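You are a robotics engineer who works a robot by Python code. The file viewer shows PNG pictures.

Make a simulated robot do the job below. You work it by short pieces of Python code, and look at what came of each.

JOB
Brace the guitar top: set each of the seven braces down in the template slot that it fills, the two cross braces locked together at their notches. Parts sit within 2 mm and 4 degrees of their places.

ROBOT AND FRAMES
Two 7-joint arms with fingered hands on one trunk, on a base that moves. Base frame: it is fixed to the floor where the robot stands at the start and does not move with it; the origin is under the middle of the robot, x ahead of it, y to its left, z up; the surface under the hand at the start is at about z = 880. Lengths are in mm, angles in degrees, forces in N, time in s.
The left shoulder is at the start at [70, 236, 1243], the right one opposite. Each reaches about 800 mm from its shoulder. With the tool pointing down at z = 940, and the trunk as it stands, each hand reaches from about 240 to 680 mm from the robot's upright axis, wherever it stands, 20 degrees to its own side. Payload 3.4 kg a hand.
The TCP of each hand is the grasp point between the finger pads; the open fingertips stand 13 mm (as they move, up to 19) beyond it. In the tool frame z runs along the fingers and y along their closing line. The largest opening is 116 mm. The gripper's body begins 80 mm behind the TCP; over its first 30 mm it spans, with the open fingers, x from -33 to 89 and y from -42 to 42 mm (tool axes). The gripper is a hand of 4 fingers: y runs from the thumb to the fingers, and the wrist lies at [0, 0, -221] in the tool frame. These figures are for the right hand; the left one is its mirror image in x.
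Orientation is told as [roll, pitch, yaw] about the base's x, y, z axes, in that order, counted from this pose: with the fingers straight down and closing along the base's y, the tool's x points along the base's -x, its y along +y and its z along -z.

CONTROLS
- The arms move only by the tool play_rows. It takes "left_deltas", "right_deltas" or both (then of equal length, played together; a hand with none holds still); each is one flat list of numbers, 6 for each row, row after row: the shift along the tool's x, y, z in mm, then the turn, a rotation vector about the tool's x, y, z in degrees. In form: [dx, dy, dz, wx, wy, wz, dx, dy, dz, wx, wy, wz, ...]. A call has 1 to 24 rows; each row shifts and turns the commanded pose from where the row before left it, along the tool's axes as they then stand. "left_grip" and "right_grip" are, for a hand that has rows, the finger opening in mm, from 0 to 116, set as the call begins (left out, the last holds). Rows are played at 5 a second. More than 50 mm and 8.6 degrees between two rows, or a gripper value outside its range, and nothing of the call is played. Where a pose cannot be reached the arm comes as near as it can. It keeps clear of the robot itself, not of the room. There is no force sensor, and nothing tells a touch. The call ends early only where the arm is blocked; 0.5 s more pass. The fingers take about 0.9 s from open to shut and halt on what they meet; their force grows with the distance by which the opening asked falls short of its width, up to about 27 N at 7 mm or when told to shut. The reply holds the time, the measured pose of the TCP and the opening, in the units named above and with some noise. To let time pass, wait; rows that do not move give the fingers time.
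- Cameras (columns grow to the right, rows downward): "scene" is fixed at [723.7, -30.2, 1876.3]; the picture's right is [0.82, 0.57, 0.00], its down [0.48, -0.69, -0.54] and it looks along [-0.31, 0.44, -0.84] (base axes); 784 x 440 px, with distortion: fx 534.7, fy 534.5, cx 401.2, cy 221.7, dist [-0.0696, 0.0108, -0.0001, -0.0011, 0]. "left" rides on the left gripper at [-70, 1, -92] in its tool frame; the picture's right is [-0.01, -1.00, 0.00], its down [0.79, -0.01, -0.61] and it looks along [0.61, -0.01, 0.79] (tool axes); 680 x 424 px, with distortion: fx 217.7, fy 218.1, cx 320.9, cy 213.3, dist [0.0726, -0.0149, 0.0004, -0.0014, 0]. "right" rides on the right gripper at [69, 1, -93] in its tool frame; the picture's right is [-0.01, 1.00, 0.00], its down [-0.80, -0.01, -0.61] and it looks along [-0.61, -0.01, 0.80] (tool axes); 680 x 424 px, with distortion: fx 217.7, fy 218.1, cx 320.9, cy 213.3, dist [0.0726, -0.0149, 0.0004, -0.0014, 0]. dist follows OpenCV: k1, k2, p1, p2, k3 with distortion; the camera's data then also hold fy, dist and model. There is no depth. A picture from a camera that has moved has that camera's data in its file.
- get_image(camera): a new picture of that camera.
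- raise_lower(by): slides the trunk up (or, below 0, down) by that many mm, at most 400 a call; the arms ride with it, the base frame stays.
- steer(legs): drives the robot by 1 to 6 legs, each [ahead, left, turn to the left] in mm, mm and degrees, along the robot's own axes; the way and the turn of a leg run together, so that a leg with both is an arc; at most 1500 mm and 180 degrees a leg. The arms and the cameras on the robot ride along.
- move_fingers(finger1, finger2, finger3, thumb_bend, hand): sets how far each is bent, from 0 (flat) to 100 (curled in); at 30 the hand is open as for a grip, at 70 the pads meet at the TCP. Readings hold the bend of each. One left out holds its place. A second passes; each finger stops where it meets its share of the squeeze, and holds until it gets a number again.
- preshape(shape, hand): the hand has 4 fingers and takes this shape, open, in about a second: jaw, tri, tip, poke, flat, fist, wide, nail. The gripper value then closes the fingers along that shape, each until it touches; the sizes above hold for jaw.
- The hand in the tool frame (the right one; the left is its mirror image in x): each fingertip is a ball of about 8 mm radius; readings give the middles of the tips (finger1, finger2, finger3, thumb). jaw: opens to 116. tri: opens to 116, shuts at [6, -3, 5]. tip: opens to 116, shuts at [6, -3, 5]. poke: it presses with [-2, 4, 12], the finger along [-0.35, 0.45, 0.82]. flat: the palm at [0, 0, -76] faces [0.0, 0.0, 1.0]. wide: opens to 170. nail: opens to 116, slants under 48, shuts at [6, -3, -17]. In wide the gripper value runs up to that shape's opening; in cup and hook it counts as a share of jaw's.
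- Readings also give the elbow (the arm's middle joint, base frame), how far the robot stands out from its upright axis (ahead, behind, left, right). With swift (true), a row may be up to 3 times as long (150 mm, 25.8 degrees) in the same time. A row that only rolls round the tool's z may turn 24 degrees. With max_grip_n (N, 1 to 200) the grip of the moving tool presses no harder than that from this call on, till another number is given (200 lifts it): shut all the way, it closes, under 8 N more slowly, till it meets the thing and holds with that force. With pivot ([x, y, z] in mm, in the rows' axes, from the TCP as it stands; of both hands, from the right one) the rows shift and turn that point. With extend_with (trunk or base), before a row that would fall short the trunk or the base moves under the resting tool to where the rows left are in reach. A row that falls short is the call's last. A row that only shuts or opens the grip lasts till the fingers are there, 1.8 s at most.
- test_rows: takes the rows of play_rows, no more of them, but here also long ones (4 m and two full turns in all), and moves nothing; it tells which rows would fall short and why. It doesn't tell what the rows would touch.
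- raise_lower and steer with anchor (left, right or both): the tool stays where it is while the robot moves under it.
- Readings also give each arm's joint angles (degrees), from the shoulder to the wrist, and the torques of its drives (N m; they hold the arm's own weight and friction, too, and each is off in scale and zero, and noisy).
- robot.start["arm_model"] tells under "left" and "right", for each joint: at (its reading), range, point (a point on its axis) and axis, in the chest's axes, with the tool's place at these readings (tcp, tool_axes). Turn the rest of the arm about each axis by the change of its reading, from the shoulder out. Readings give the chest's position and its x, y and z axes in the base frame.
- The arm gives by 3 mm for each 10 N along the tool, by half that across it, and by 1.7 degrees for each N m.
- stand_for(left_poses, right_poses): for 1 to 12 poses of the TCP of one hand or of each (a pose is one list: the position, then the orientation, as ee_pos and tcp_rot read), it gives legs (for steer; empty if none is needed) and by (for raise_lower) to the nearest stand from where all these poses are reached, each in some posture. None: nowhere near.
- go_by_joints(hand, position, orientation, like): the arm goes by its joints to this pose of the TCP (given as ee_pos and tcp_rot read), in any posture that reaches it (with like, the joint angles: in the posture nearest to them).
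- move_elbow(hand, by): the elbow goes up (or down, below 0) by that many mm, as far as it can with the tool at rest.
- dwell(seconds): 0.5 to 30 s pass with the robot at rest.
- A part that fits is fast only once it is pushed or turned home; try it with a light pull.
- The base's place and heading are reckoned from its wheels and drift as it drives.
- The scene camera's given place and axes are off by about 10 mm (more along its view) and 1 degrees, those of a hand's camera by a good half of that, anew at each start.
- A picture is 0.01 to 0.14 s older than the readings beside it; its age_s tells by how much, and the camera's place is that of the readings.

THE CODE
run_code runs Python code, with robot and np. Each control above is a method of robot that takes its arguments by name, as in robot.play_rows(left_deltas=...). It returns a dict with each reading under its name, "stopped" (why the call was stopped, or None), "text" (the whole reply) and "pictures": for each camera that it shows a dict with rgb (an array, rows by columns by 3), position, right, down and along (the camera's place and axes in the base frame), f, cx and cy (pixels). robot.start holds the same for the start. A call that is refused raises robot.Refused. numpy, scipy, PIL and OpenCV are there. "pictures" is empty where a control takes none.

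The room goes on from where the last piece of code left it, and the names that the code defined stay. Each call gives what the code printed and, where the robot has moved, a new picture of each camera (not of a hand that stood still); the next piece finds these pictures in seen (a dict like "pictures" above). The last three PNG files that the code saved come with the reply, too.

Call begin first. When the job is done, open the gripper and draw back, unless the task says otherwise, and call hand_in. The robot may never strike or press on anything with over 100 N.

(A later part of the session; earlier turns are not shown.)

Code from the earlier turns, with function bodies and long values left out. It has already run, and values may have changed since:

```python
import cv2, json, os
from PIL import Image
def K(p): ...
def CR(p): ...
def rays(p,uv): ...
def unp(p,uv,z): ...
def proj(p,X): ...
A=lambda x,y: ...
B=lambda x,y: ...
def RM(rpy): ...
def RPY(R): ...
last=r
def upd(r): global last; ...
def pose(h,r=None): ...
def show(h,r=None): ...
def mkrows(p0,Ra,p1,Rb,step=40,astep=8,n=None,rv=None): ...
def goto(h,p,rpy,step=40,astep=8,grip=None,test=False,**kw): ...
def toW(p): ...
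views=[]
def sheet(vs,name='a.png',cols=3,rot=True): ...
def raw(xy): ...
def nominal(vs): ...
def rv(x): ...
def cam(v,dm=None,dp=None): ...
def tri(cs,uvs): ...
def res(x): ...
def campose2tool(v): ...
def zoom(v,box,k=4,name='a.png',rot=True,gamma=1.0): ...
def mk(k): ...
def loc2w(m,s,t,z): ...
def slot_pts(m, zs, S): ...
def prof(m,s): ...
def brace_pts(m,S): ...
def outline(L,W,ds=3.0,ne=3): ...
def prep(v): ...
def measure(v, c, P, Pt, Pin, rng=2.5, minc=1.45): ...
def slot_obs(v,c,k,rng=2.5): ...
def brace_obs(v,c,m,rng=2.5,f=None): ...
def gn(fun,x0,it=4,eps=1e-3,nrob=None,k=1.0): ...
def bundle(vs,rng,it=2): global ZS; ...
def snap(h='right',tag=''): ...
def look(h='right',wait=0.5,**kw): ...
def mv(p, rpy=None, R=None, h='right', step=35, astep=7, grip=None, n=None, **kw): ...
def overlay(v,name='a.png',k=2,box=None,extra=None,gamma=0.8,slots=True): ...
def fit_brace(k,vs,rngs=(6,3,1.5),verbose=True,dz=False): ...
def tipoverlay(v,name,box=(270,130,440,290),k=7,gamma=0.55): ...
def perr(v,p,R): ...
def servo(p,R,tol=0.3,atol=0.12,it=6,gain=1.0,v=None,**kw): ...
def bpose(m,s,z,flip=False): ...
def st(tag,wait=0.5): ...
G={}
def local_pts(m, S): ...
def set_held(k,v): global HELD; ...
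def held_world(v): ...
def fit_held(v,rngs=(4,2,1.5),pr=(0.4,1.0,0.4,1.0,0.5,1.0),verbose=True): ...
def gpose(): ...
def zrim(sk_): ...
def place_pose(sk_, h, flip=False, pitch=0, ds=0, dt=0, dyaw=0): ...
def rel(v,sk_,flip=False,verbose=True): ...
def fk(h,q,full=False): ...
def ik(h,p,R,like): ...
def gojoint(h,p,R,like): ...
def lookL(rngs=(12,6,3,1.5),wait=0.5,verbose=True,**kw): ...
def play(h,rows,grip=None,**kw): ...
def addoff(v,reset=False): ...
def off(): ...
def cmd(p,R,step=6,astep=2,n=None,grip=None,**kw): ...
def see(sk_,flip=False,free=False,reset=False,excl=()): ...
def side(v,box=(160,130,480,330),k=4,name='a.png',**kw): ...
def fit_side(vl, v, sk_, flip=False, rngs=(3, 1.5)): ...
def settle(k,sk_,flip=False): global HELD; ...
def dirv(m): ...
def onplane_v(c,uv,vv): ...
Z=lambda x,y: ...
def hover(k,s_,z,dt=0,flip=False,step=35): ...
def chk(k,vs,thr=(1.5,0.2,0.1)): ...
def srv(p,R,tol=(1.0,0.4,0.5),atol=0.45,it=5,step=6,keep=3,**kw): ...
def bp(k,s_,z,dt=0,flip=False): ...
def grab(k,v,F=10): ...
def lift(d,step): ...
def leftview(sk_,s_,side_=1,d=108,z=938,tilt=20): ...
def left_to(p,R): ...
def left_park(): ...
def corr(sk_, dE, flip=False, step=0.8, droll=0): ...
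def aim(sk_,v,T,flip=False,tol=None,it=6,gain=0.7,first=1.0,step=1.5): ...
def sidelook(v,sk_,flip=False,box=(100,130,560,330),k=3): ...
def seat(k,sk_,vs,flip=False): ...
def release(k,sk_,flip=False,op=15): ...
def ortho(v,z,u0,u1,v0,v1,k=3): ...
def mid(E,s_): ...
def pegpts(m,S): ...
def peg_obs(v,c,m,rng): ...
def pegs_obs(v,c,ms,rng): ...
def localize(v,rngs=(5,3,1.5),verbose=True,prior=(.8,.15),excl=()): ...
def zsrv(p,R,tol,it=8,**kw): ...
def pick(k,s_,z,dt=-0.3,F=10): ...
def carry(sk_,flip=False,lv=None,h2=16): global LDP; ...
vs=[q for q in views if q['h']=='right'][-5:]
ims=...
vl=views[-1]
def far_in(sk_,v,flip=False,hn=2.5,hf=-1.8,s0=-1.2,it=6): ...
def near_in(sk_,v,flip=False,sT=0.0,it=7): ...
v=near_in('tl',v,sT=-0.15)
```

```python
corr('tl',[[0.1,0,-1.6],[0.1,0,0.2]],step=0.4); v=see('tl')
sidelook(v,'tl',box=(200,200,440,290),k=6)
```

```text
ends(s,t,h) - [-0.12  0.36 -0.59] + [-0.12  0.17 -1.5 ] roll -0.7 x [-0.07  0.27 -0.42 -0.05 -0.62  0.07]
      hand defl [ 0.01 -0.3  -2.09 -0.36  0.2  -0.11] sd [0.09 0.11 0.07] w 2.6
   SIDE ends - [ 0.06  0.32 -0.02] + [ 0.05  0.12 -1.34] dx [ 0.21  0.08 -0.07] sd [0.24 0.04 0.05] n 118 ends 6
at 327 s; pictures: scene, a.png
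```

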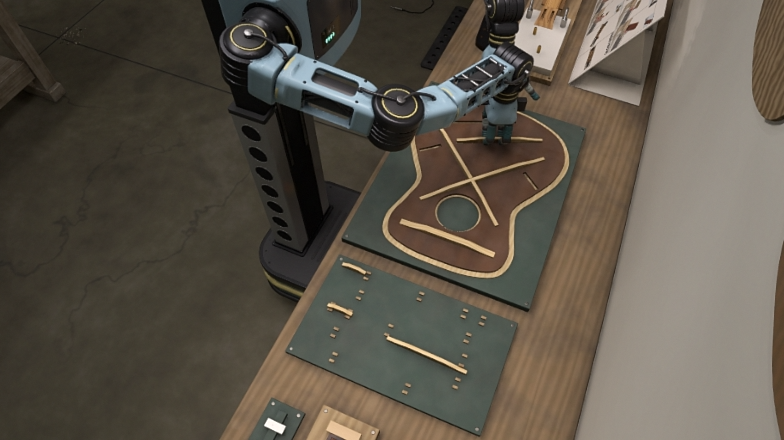

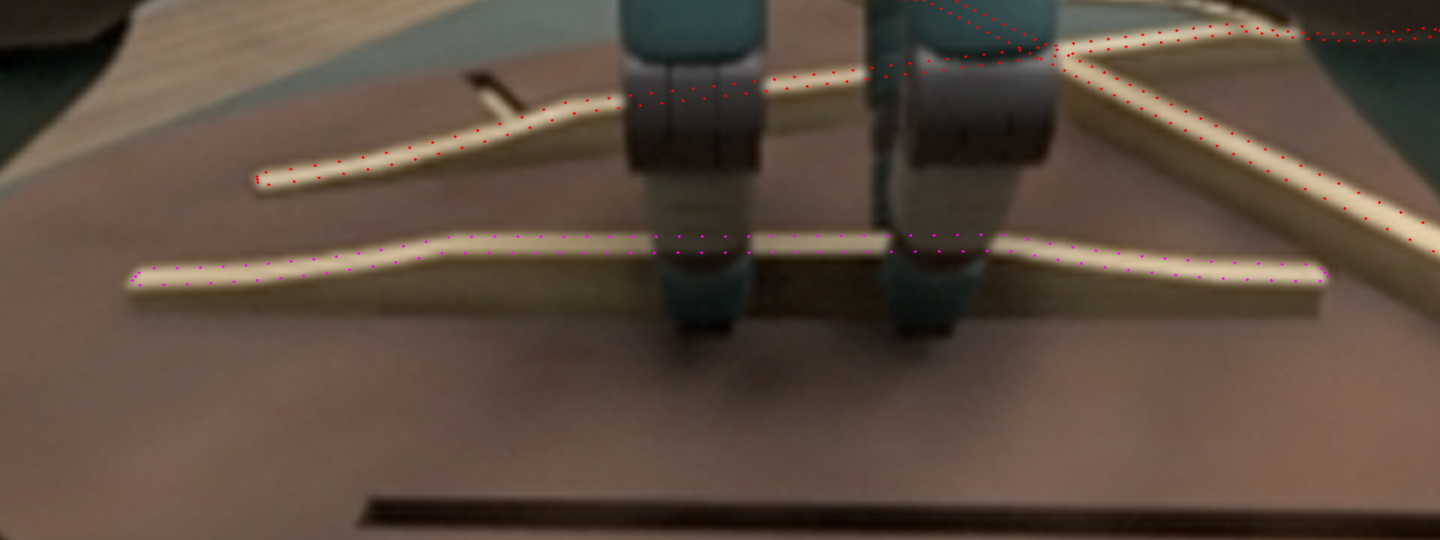

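```python
for i in range(3):
    corr('tl',[[0.35,-0.55,0],[0.35,-0.4,0]],step=0.2); v=see('tl')
    if v['E'][0,2]<-0.95: break
sidelook(v,'tl',box=(200,200,440,290),k=6)
```

```text
ends(s,t,h) - [-0.09 -0.59 -0.52] + [-0.09 -0.16 -1.45] roll -0.2 x [-0.06  0.33 -0.39 -0.54 -0.65 -0.05]
      hand defl [ 0.32 -0.68 -2.16 -0.39  0.24 -0.13] sd [0.1  0.12 0.07] w 2.6
   ends(s,t,h) - [-0.08 -0.54 -0.62] + [-0.08 -0.65 -1.4 ] roll 0.1 x [-0.05  0.32 -0.4  -0.87 -0.66  0.04]
      hand defl [ 0.66 -0.42 -2.1  -0.38  0.2  -0.03] sd [0.1  0.11 0.07] w 2.6
   ends(s,t,h) - [ 0.16 -0.59 -0.47] + [ 0.16 -0.73 -1.51] roll 0.7 x [-0.05  0.38 -0.42 -1.35 -0.63  0.08]
      hand defl [ 0.76 -0.17 -2.12 -0.46  0.25 -0.02] sd [0.1  0.12 0.07] w 2.6
   SIDE ends - [ 0.4  -0.64  0.07] + [ 0.4  -0.78 -1.33] dx [ 0.27  0.08 -0.09] sd [0.26 0.04 0.05] n 119 ends 6
at 331 s; pictures: scene, a.png
```

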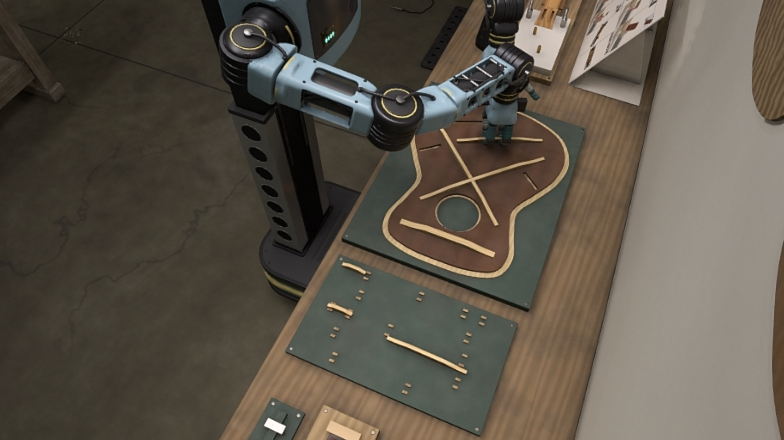

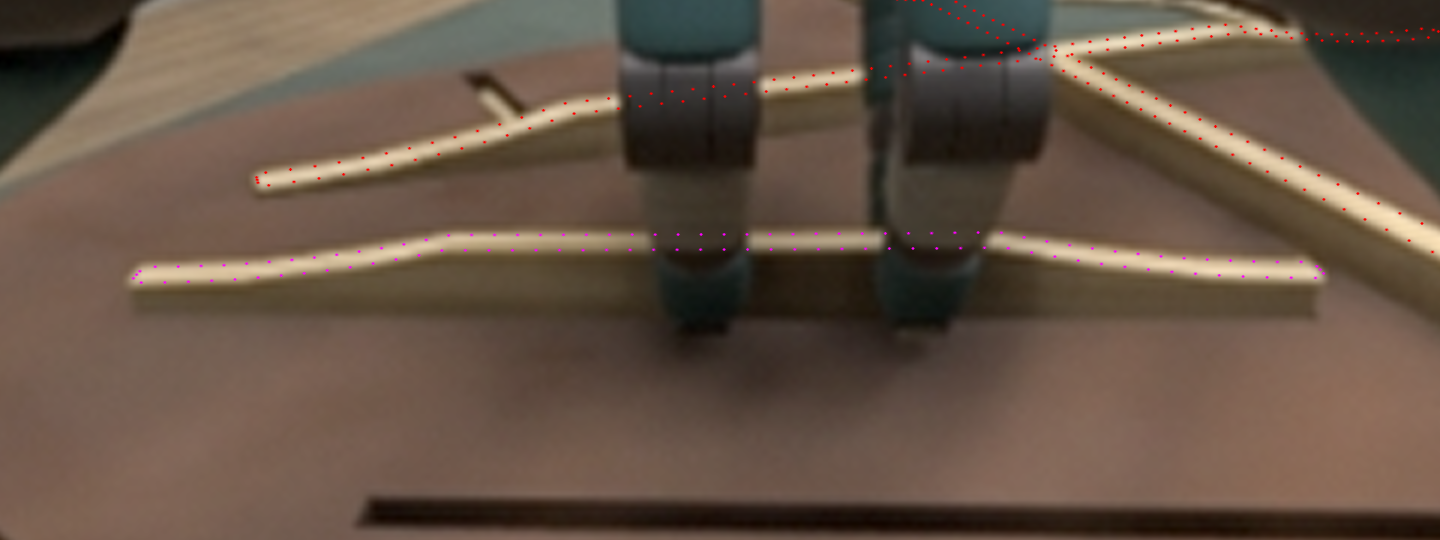

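```python
corr('tl',[[-0.2,0.8,0.3],[-0.2,0.7,0.3]],step=0.3); v=see('tl')
v=release('t2','tl')
```

```text
ends(s,t,h) - [ 0.08 -0.61 -0.56] + [ 0.08 -0.72 -1.44] roll 0.5 x [-0.05  0.34 -0.41 -1.14 -0.63  0.04]
      hand defl [ 0.64 -0.83 -1.8  -0.42  0.2  -0.01] sd [0.1  0.12 0.07] w 2.6
loc [585.9 697.4 948.6] [-0.79  0.89 25.02] n 186 mad 0.07 dp [1.19 0.02 0.44 0.03 0.01 0.18] sd [0.12 0.13 0.07 0.07 0.07 0.03]
loc [553.6  807.34 947.32] [ -0.25  19.78 114.99] n 287 mad 0.10 dp [ 1.34  2.14  9.88  0.31 -0.35  0.45] sd [0.8  0.54 0.21 0.03 0.1  0.17]
SEAT t2 s -0.22 t 0.26 yaw -0.02  h ends -4.87 -4.51 n 277 mad 0.12 sd [0.23 0.03 0.04 0.05 0.02]
at 337 s; pictures: scene, right, a.png
```

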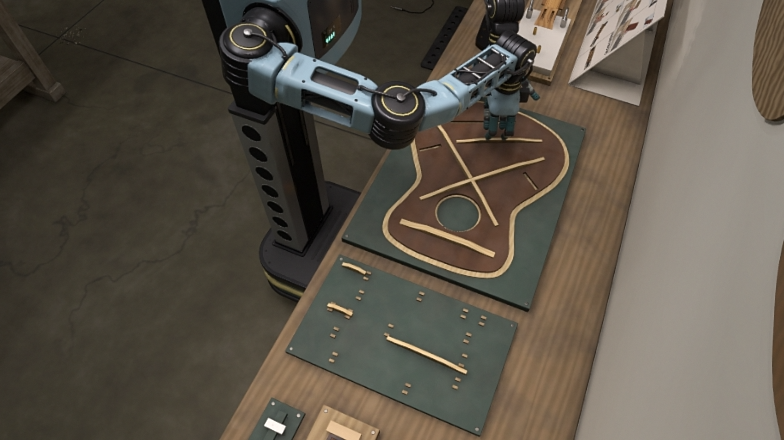

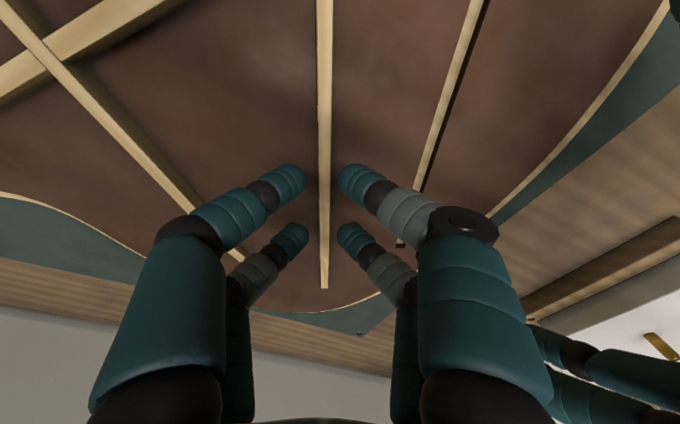

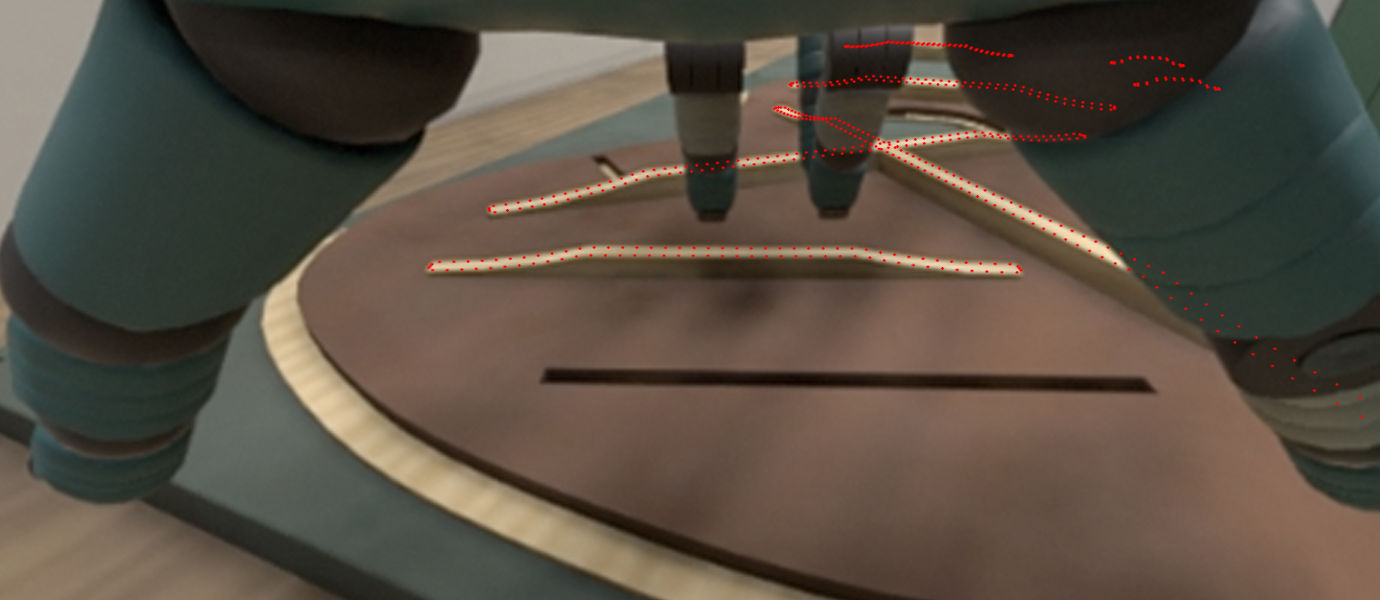

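```python
LPARK=([490,950,1090],RM([0,0,70]))
left_park()
lift(35,15)
cmd(*bp('t1',0,975,-0.3),step=35,astep=6); v=look(); addoff(v,True); chk('t1',[v])
play('right',[[0]*6]*4,grip=13)
cmd(*bp('t1',0,926,-0.3),step=15); v=look(); addoff(v,True); x=chk('t1',[v]); print(v['w'],v['tips'].ravel())
overlay(v,'a.png',2)
if np.abs(x[1:]).max()<0.3 and abs(x[0])<1.5: v=pick('t1',0,906.55)
```

```text
loc [634.81 153.77 974.04] [-0.07 -0.46 -1.27] n 233 mad 0.08 dp [-0.24 -0.35  0.36 -0.08  0.01 -0.01] sd [0.12 0.05 0.09 0.03 0.07 0.02]
    t1 unmoved [ 0.07 -0.01 -0.03]
loc [636.35 151.66 927.45] [-0.14  0.05 -1.24] n 163 mad 0.11 dp [ 0.37  0.24  0.09  0.04 -0.05 -0.06] sd [0.07 0.03 0.07 0.04 0.06 0.02]
    t1 unmoved [-0.07 -0.01 -0.02]
12.7 [ 18.7  13.7   5.3 -18.9  15.2   5.2 -19.2 -14.8   4.4  19.5 -14.9   5.2]
   tool err [-0.79  1.84 -0.35] [-0.3   0.43 -0.35]
   tool err [-1.11  0.49 -0.29] [-0.12 -0.01 -0.01]
    t1 unmoved [ 0.28 -0.01 -0.02]
   tool err [-0.48  1.23 -0.22] [-0.11  0.03 -0.02]
   tool err [-0.68  0.14 -0.03] [-0.13  0.02 -0.  ]
    t1 unmoved [-0.25  0.01  0.01]
held x [ 0.03  0.01 -0.55  0.13  0.47 -0.01] n 96 ends 3 mad 0.12 sd [0.38 0.02 0.28 0.45 0.24 0.03]
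t0 [ 0.67  0.13 16.39]
loc [635.79 153.69 906.45] [ 0.11  0.   -1.08] n 81 mad 0.09 dp [ 0.78 -0.57 -0.69 -0.05 -0.07 -0.03] sd [0.08 0.1  0.06 0.07 0.05 0.04]
held x [-0.17  0.09 -0.85  1.11 -0.17  0.23] n 79 ends 3 mad 0.13 sd [0.38 0.03 0.29 0.49 0.25 0.03]
3.7 [ 20.1   8.5   4.  -18.3   9.    5.1 -18.5  -9.1   4.4  18.5  -8.9   4.3]
loc [634.95 154.07 913.95] [ 0.12  0.01 -1.1 ] n 82 mad 0.07 dp [-0.2  -0.64  0.78 -0.02 -0.05 -0.07] sd [0.08 0.11 0.06 0.07 0.06 0.04]
held x [-0.14  0.11 -0.82  0.9  -0.11  0.41] n 80 ends 3 mad 0.12 sd [0.38 0.03 0.29 0.49 0.25 0.03]
3.7
loc [633.02 156.1  963.69] [ 0.07  0.01 -1.13] n 95 mad 0.10 dp [-0.2   0.28 -0.6  -0.1  -0.02 -0.08] sd [0.14 0.09 0.09 0.04 0.09 0.03]
held x [-0.16  0.07 -0.83  0.88 -0.07  0.33] n 81 ends 3 mad 0.12 sd [0.38 0.03 0.29 0.49 0.25 0.03]
3.8
at 362 s; pictures: scene, right, left, a.png
```

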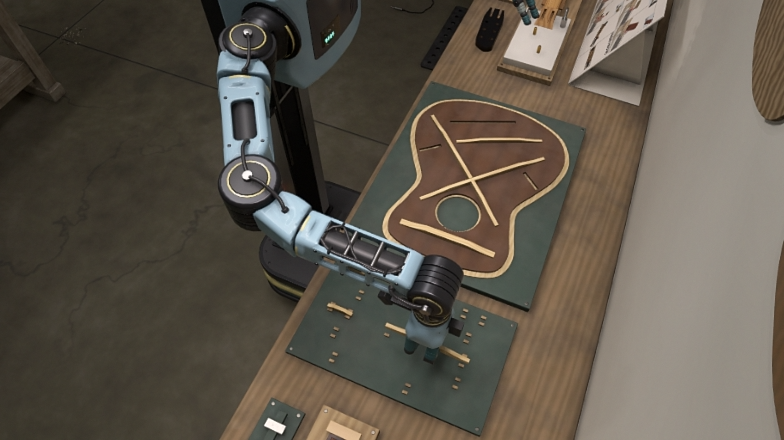

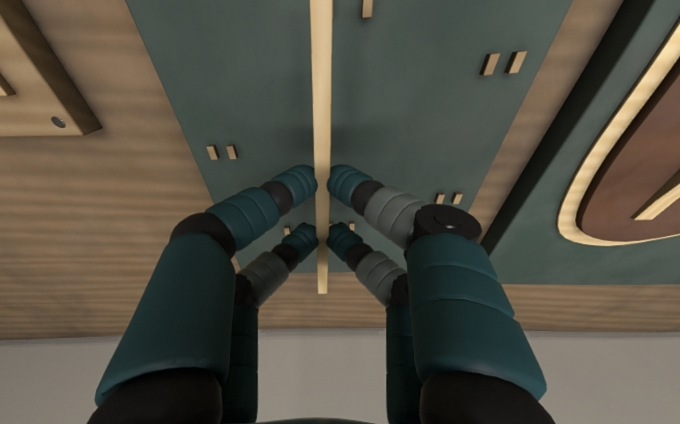

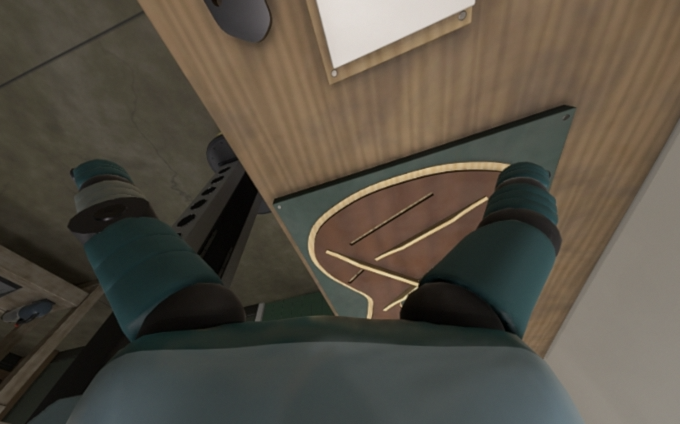

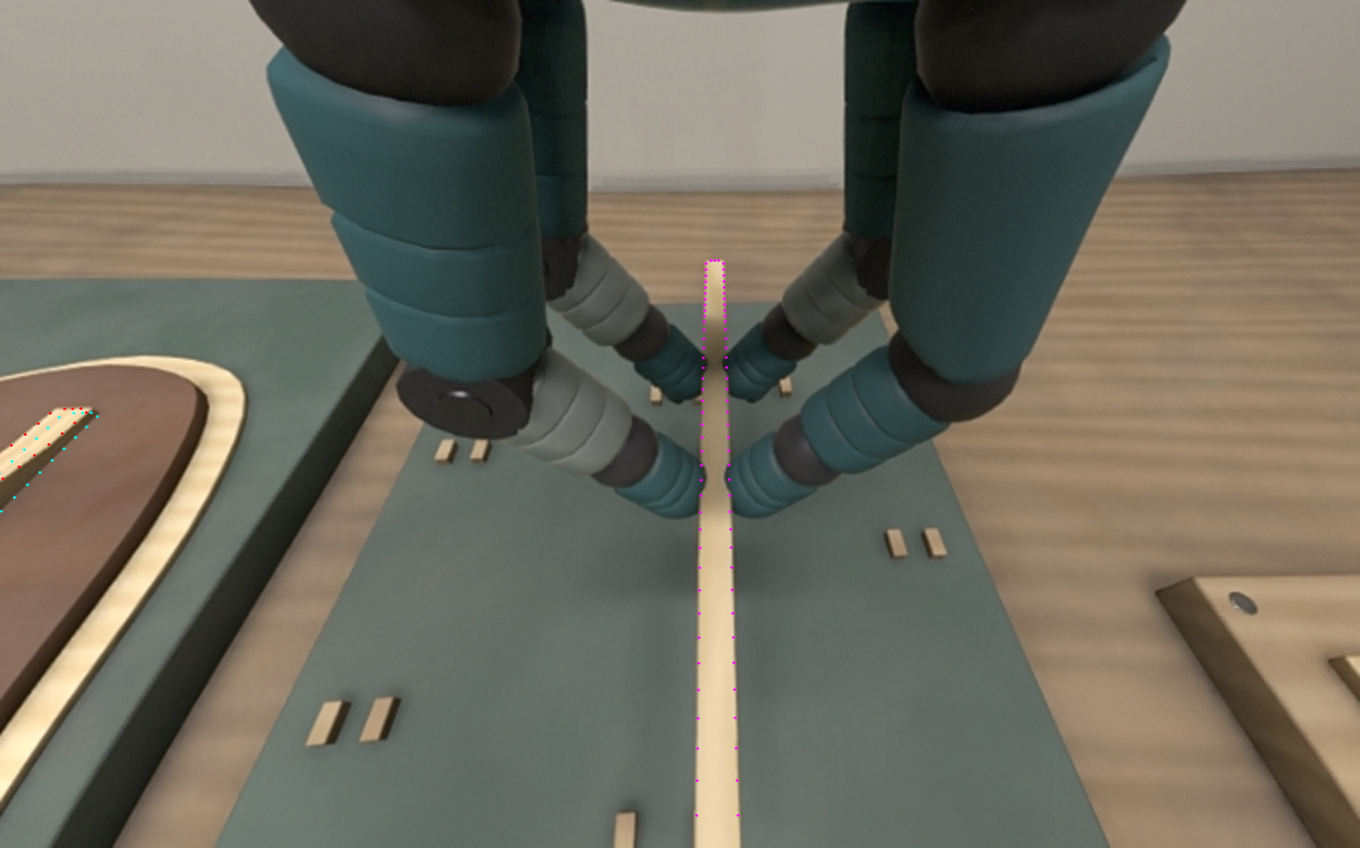

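```python
v=carry('ts',lv=leftview('ts',0,d=110,z=945))
```

```text
ends(s,t,h) - [-0.54 -3.15 54.82] + [-0.55 -1.82 55.3 ] roll 0.6 x [-0.18 -0.09 -0.33 -0.16 -0.61 -0.11]
      hand defl [0. 0. 0. 0. 0. 0.] sd [0.13 0.08 0.33] w 3.2
right [545.58 747.29 977.  ] [ 0.6  0.5 24.4] w 3.2 q [78.8, -4.8, -84.7, 71.5, 78.1, -92.0, -38.5]
   ends(s,t,h) - [ 0.49  0.38 15.91] + [ 0.48  0.27 15.38] roll 0.2 x [-0.17 -0.08 -0.44 -0.22 -0.54 -0.11]
      hand defl [0. 0. 0. 0. 0. 0.] sd [0.08 0.12 0.29] w 3.2
left [500.18 849.11 944.  ] [  0.1  20.1 114.3] w 167.1 q [66.7, 76.1, -84.2, 127.6, -99.6, 60.6, 74.8]
   ends(s,t,h) - [ 0.5   0.62 15.87] + [ 0.5  -0.29 15.41] roll -0.2 x [-0.19 -0.09 -0.44  0.2  -0.56  0.18]
      hand defl [0. 0. 0. 0. 0. 0.] sd [0.09 0.13 0.3 ] w 3.4
loc [500.82 851.37 954.2 ] [ -0.43  19.91 114.63] n 481 mad 0.16 dp [-0.01  1.9  10.53  0.33 -0.34  0.5 ] sd [0.43 0.48 0.23 0.02 0.06 0.11]
   SIDE ends - [ 0.7   0.59 17.21] + [ 0.68 -0.32 15.24] dx [0.31 0.03 0.07] sd [0.23 0.05 0.07] n 81 ends 6
at 377 s; pictures: scene, right, left, a.png
```

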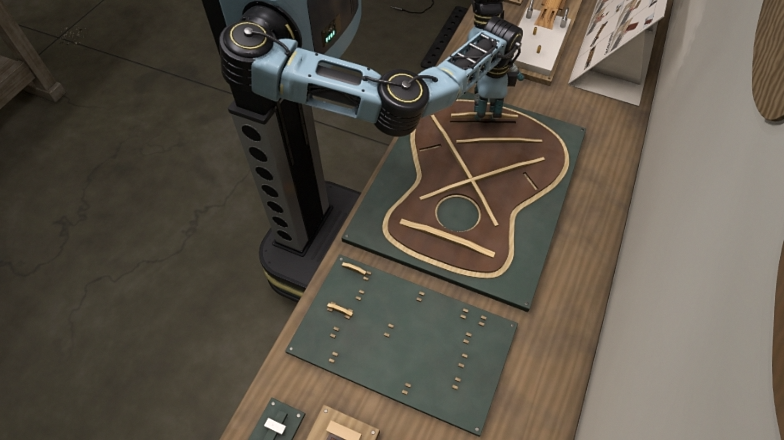

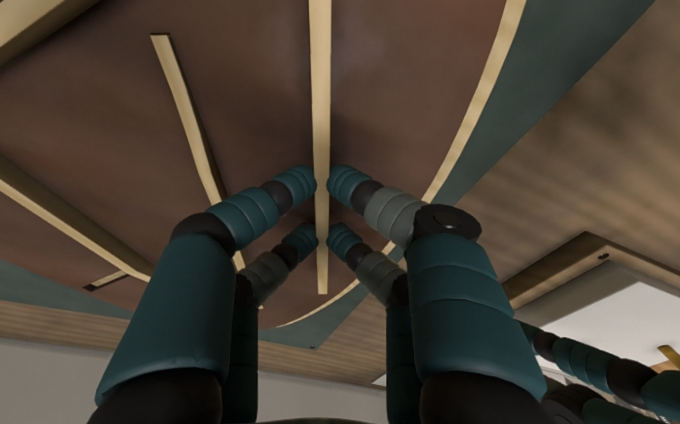

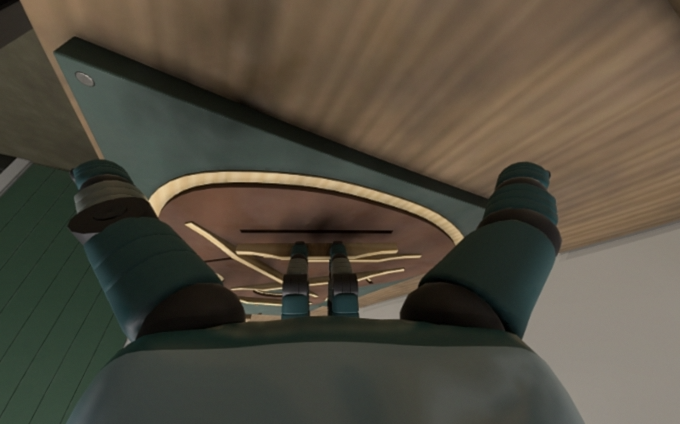

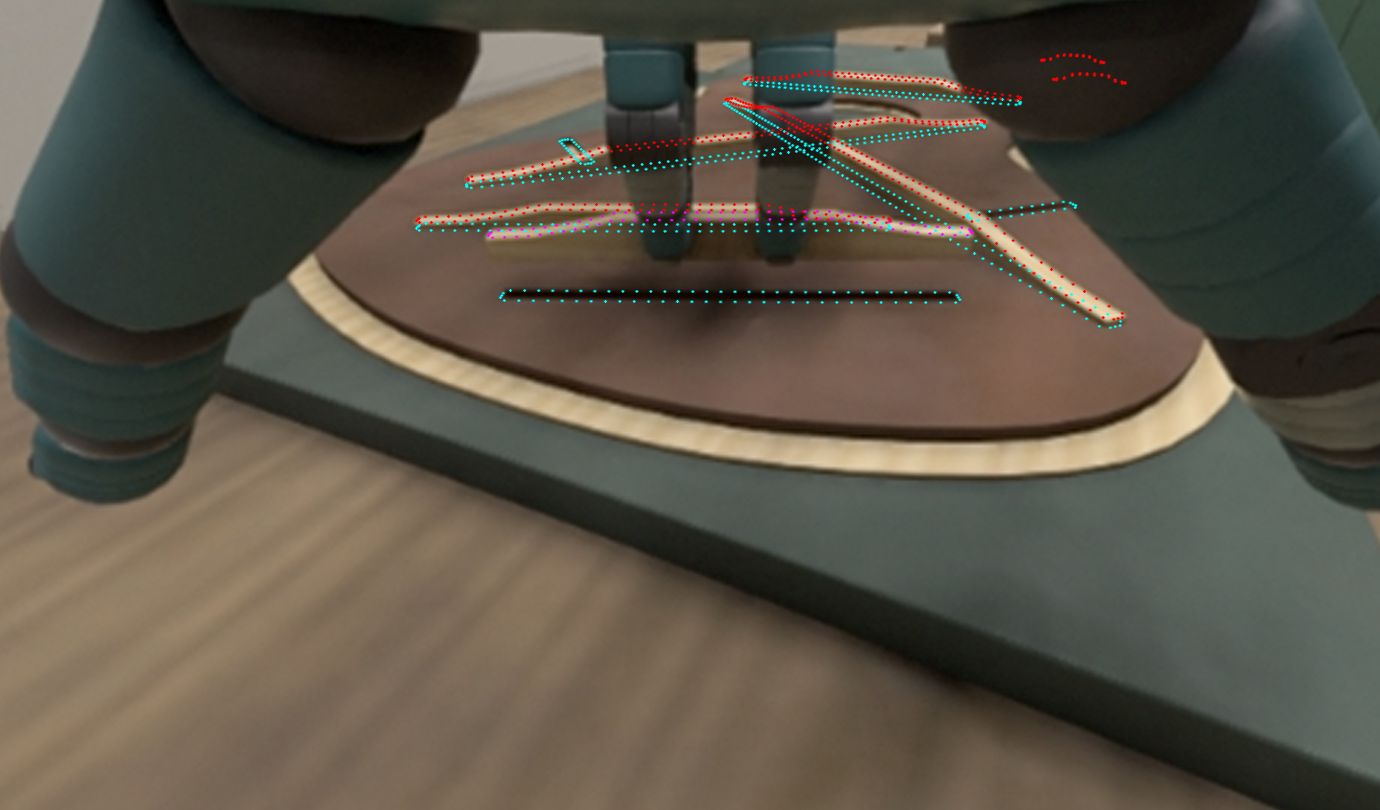

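```python
G['xb']=np.zeros(6); v['E']=rel(v,'ts')
v=aim('ts',v,[[-1.2,0,5.5],[-1.2,0,2.5]],tol=np.array([[0.8,0.9,1.2],[0.8,0.6,1.0]]),it=4,gain=0.5,step=2)
v=far_in('ts',v,hn=2.0)
sidelook(v,'ts',box=(200,200,440,290),k=6)
```

```text
ends(s,t,h) - [ 0.38  0.59 17.09] + [ 0.37 -0.32 15.31] roll -0.4 x [-0.16 -0.09 -0.99  0.33 -0.09  0.18]
   ends(s,t,h) - [-3.42 -0.48  5.89] + [-3.47 -0.    2.26] roll -0.5 x [-0.17 -0.09 -0.95  0.33 -0.11  0.17]
      hand defl [ 1.1  -0.1  -0.03  0.05  0.12 -0.08] sd [0.06 0.13 0.28] w 3.4
   ends(s,t,h) - [-1.58 -1.08  5.71] + [-1.6  -0.59  3.27] roll -0.6 x [-0.17 -0.09 -0.96  0.45 -0.09  0.18]
      hand defl [ 0.31 -0.53 -0.33  0.04 -0.13 -0.12] sd [0.07 0.14 0.29] w 3.4
   ends(s,t,h) - [-0.62 -0.26  5.67] + [-0.64  0.23  3.06] roll -0.5 x [-0.17 -0.08 -0.96  0.36 -0.1   0.17]
      hand defl [-0.34 -0.12 -0.35  0.01 -0.13 -0.14] sd [0.07 0.14 0.3 ] w 3.4
   ok
   ends(s,t,h) - [-1.95 -0.11  3.09] + [-1.99  0.17 -0.9 ] roll -0.2 x [-0.15  0.02 -0.99  0.04 -0.12 -0.09]
      hand defl [ 0.65 -0.23 -1.29  0.1  -0.04  0.08] sd [0.07 0.14 0.3 ] w 3.5
   ends(s,t,h) - [-1.08  0.41  3.14] + [-1.14  0.23 -1.14] roll -1.2 x [-0.16 -0.04 -0.99  1.01 -0.05  0.04]
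      hand defl [-0.18  0.29 -1.74  0.05 -0.13  0.11] sd [0.08 0.15 0.32] w 3.5
   far end in
   SIDE ends - [-0.71  0.41  3.18] + [-0.77  0.23 -1.27] dx [ 0.37 -0.04  0.06] sd [0.22 0.05 0.07] n 90 ends 6
at 386 s; pictures: scene, right, a.png
```

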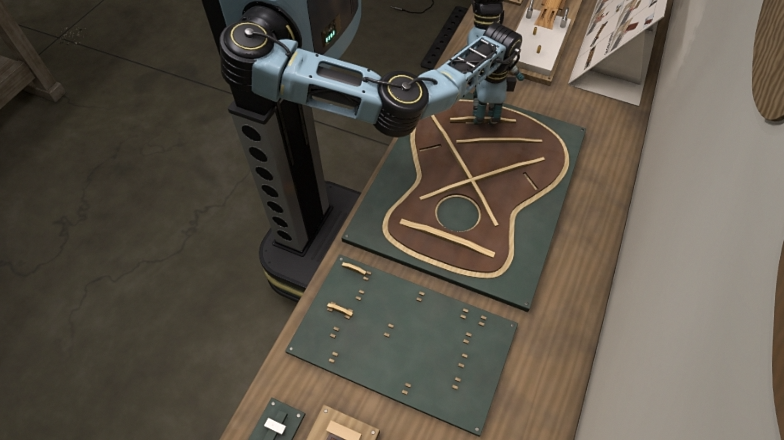

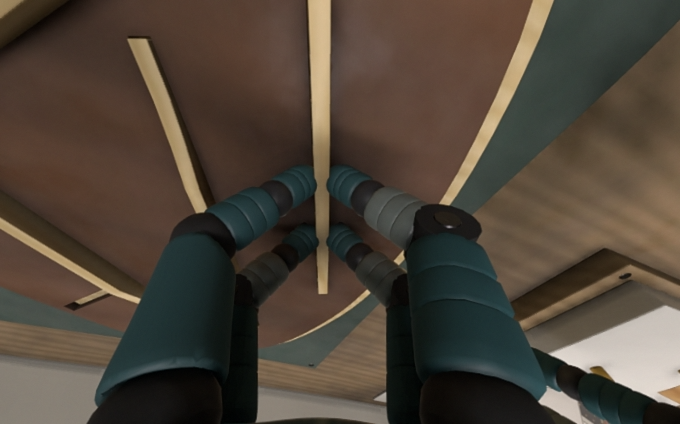

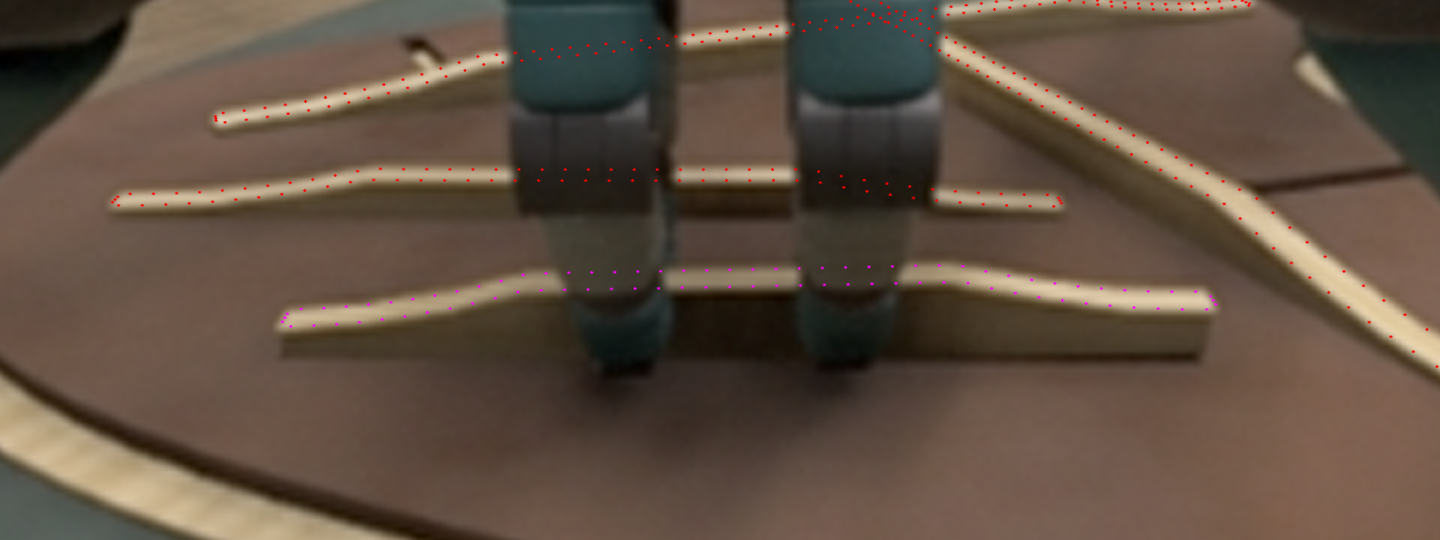

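```python
v=near_in('ts',v,sT=-0.25)
sidelook(v,'ts',box=(200,200,440,290),k=6)
```

```text
ends(s,t,h) - [-0.46  0.26  1.78] + [-0.5   0.19 -1.86] roll -0.9 x [-0.18 -0.16 -0.99  0.83 -0.11  0.07]
      hand defl [-0.11  0.43 -1.8  -0.   -0.13  0.15] sd [0.08 0.16 0.33] w 3.6
   ends(s,t,h) - [-0.21  0.31  0.39] + [-0.22  0.33 -1.48] roll -0.8 x [-0.07 -0.26 -0.81  0.72  0.29  0.1 ]
      hand defl [-0.63  0.59 -3.23 -0.05 -0.01  0.09] sd [0.09 0.17 0.37] w 3.6
   SIDE ends - [0.34 0.32 1.05] + [ 0.32  0.33 -1.58] dx [0.54 0.28 0.27] sd [0.23 0.05 0.07] n 88 ends 6
at 389 s; pictures: scene, a.png
```

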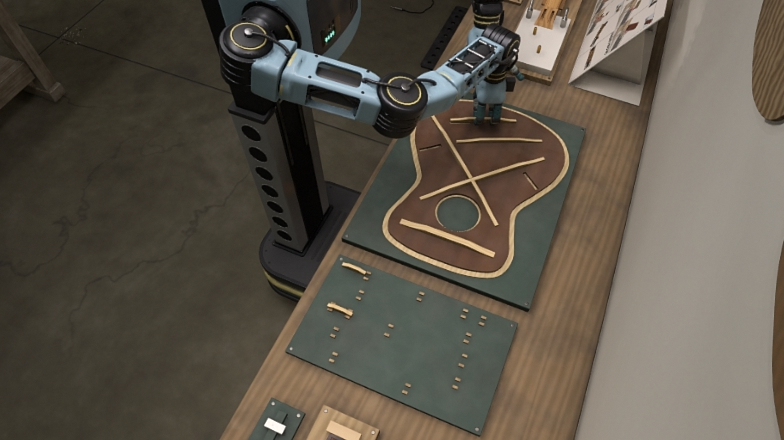

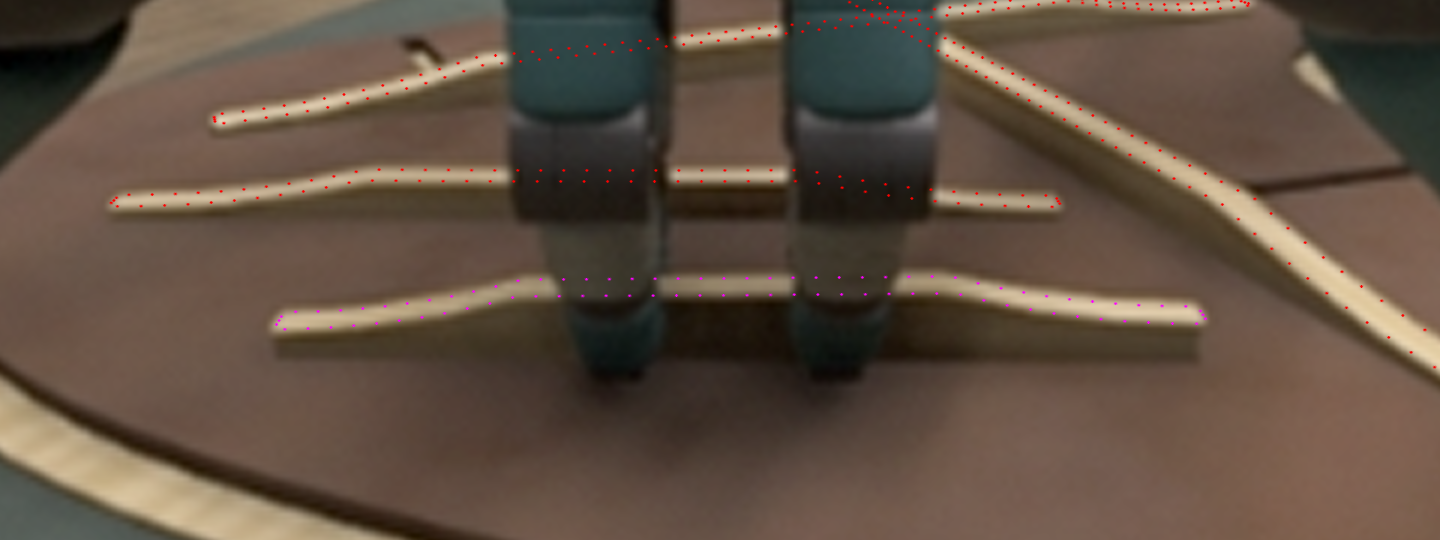

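```python
for i in range(3):
    corr('ts',[[0.0,-0.55,0.15],[0.0,-0.45,0.15]],step=0.2); v=see('ts')
    if v['E'][0,2]<-0.5 or v['E'][0,1]<-0.2: break
sidelook(v,'ts',box=(200,200,440,290),k=6)
```

```text
ends(s,t,h) - [-0.29  0.24  0.3 ] + [-0.3   0.29 -1.38] roll -0.6 x [-0.08 -0.22 -0.86  0.64  0.33  0.09]
      hand defl [-0.53  0.96 -3.04 -0.11 -0.11  0.12] sd [0.09 0.17 0.37] w 3.6
   ends(s,t,h) - [-0.16  0.3  -0.07] + [-0.16  0.3  -0.64] roll -0.5 x [-0.17 -0.09 -0.99  0.67 -0.    0.12]
      hand defl [-0.49  1.35 -2.94 -0.23 -0.18  0.15] sd [0.09 0.17 0.37] w 3.8
   ends(s,t,h) - [-0.08  0.1  -0.12] + [-0.08  0.24 -0.73] roll -0.5 x [-0.16 -0.04 -1.01  0.65 -0.03  0.11]
      hand defl [-0.58  1.67 -2.69 -0.23 -0.13  0.15] sd [0.09 0.17 0.37] w 3.8
   SIDE ends - [ 0.22  0.1  -0.03] + [ 0.21  0.24 -0.79] dx [0.29 0.02 0.05] sd [0.23 0.05 0.07] n 89 ends 6
at 393 s; pictures: scene, a.png
```

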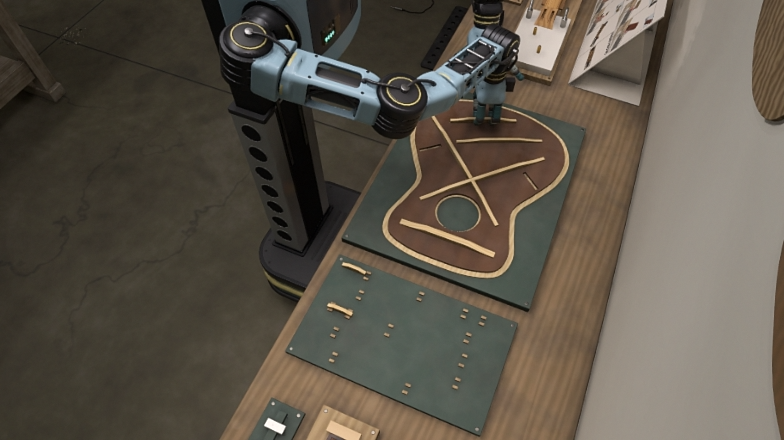

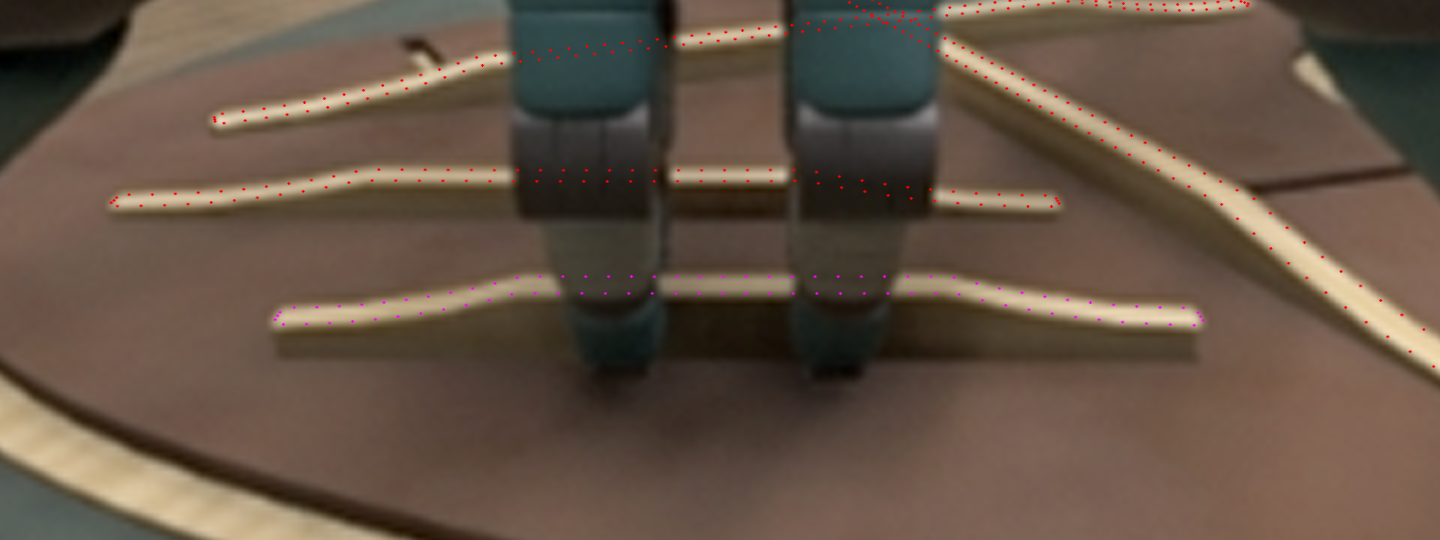

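```python
corr('ts',[[0.0,0.9,0.0],[0.0,0.7,0.0]],step=0.3); v=see('ts')
v=release('t1','ts')
```

```text
ends(s,t,h) - [-0.08  0.11 -0.14] + [-0.08  0.25 -0.71] roll -0.5 x [-0.16 -0.04 -1.    0.6  -0.04  0.11]
      hand defl [-0.58  0.87 -2.7  -0.23 -0.14  0.08] sd [0.09 0.17 0.37] w 3.8
loc [545.84 749.61 947.79] [-0.1   0.37 24.23] n 172 mad 0.10 dp [-0.17  0.25  0.2   0.   -0.09  0.13] sd [0.1  0.11 0.29 0.07 0.09 0.03]
loc [501.08 851.24 954.3 ] [ -0.39  19.89 114.61] n 506 mad 0.15 dp [ 0.3   1.75 10.58  0.33 -0.31  0.47] sd [0.43 0.48 0.23 0.02 0.06 0.11]
SEAT t1 s 0.04 t -0.24 yaw 0.21  h ends -4.72 -4.69 n 219 mad 0.12 sd [0.22 0.03 0.05 0.07 0.03]
at 399 s; pictures: scene, right, a.png
```

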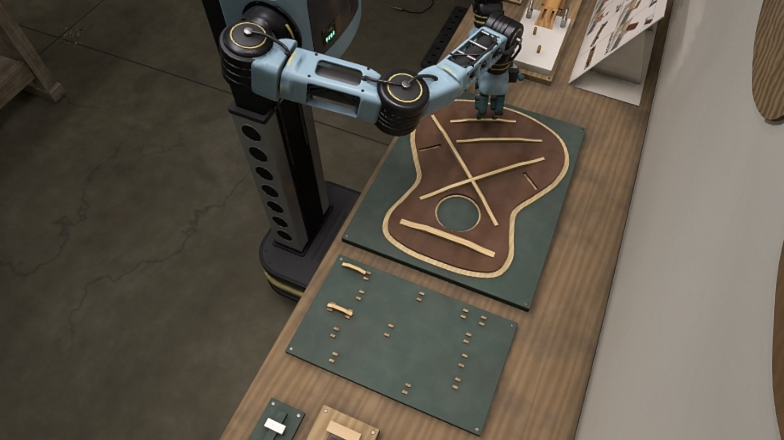

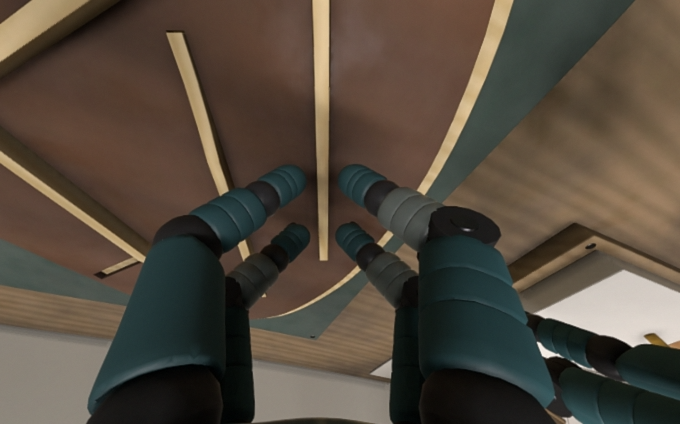

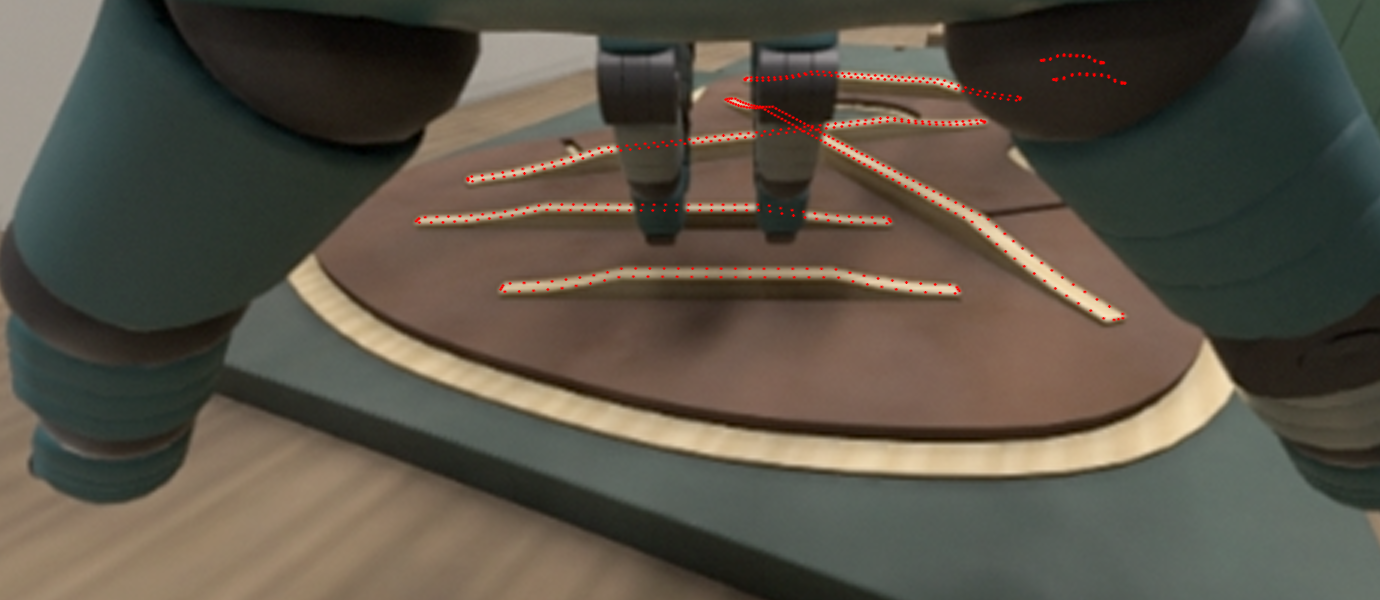

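```python
lift(25,12)
v=look(); addoff(v,True)
ims=[]
def handpics(tag):
    a=snap('right');b=snap('left'); print(tag,a['w'],a['tips'].ravel(),last['right_bend'])
    A_=cv2.resize((255*(a['rgb'][::-1,::-1][110:330,250:470]/255.)**.6).astype(np.uint8),(550,550),interpolation=cv2.INTER_CUBIC)
    B_=cv2.resize((255*(b['rgb'][230:330,265:365][::-1,::-1]/255.)**.6).astype(np.uint8),(550,550),interpolation=cv2.INTER_CUBIC)
    ims.append(np.vstack([A_,B_]))
upd(robot.preshape(shape='nail',hand='right'))
play('right',[[0]*6]*6,grip=16); handpics('nail16')
play('right',[[0]*6]*6,grip=6); handpics('nail6')
upd(robot.preshape(shape='tip',hand='right'))
play('right',[[0]*6]*6,grip=7); handpics('tip7')
Image.fromarray(np.hstack(ims)).save('a.png')
```

```text
loc [545.56 749.41 972.39] [-0.1   0.34 24.21] n 339 mad 0.11 dp [-0.58 -0.81 -0.44  0.02 -0.07  0.11] sd [0.09 0.05 0.13 0.04 0.05 0.02]
nail16 15.3 [ 18.4  15.9 -17.1 -19.4  16.3 -18.  -19.2 -16.5 -17.4  19.5 -15.6 -17.4] [70.0, 70.0, 70.0, 48.0]
nail6 6.1 [ 19.3  10.6 -17.6 -18.9  11.4 -16.4 -18.9 -10.6 -17.1  18.7 -10.6 -16.6] [73.0, 73.0, 73.0, 48.0]
tip7 6.8 [ 19.4  12.2   5.3 -19.3  11.1   4.6 -19.4 -12.    5.7  18.9 -11.3   5. ] [67.0, 67.0, 67.0, 68.0]
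at 410 s; pictures: scene, right, a.png
```

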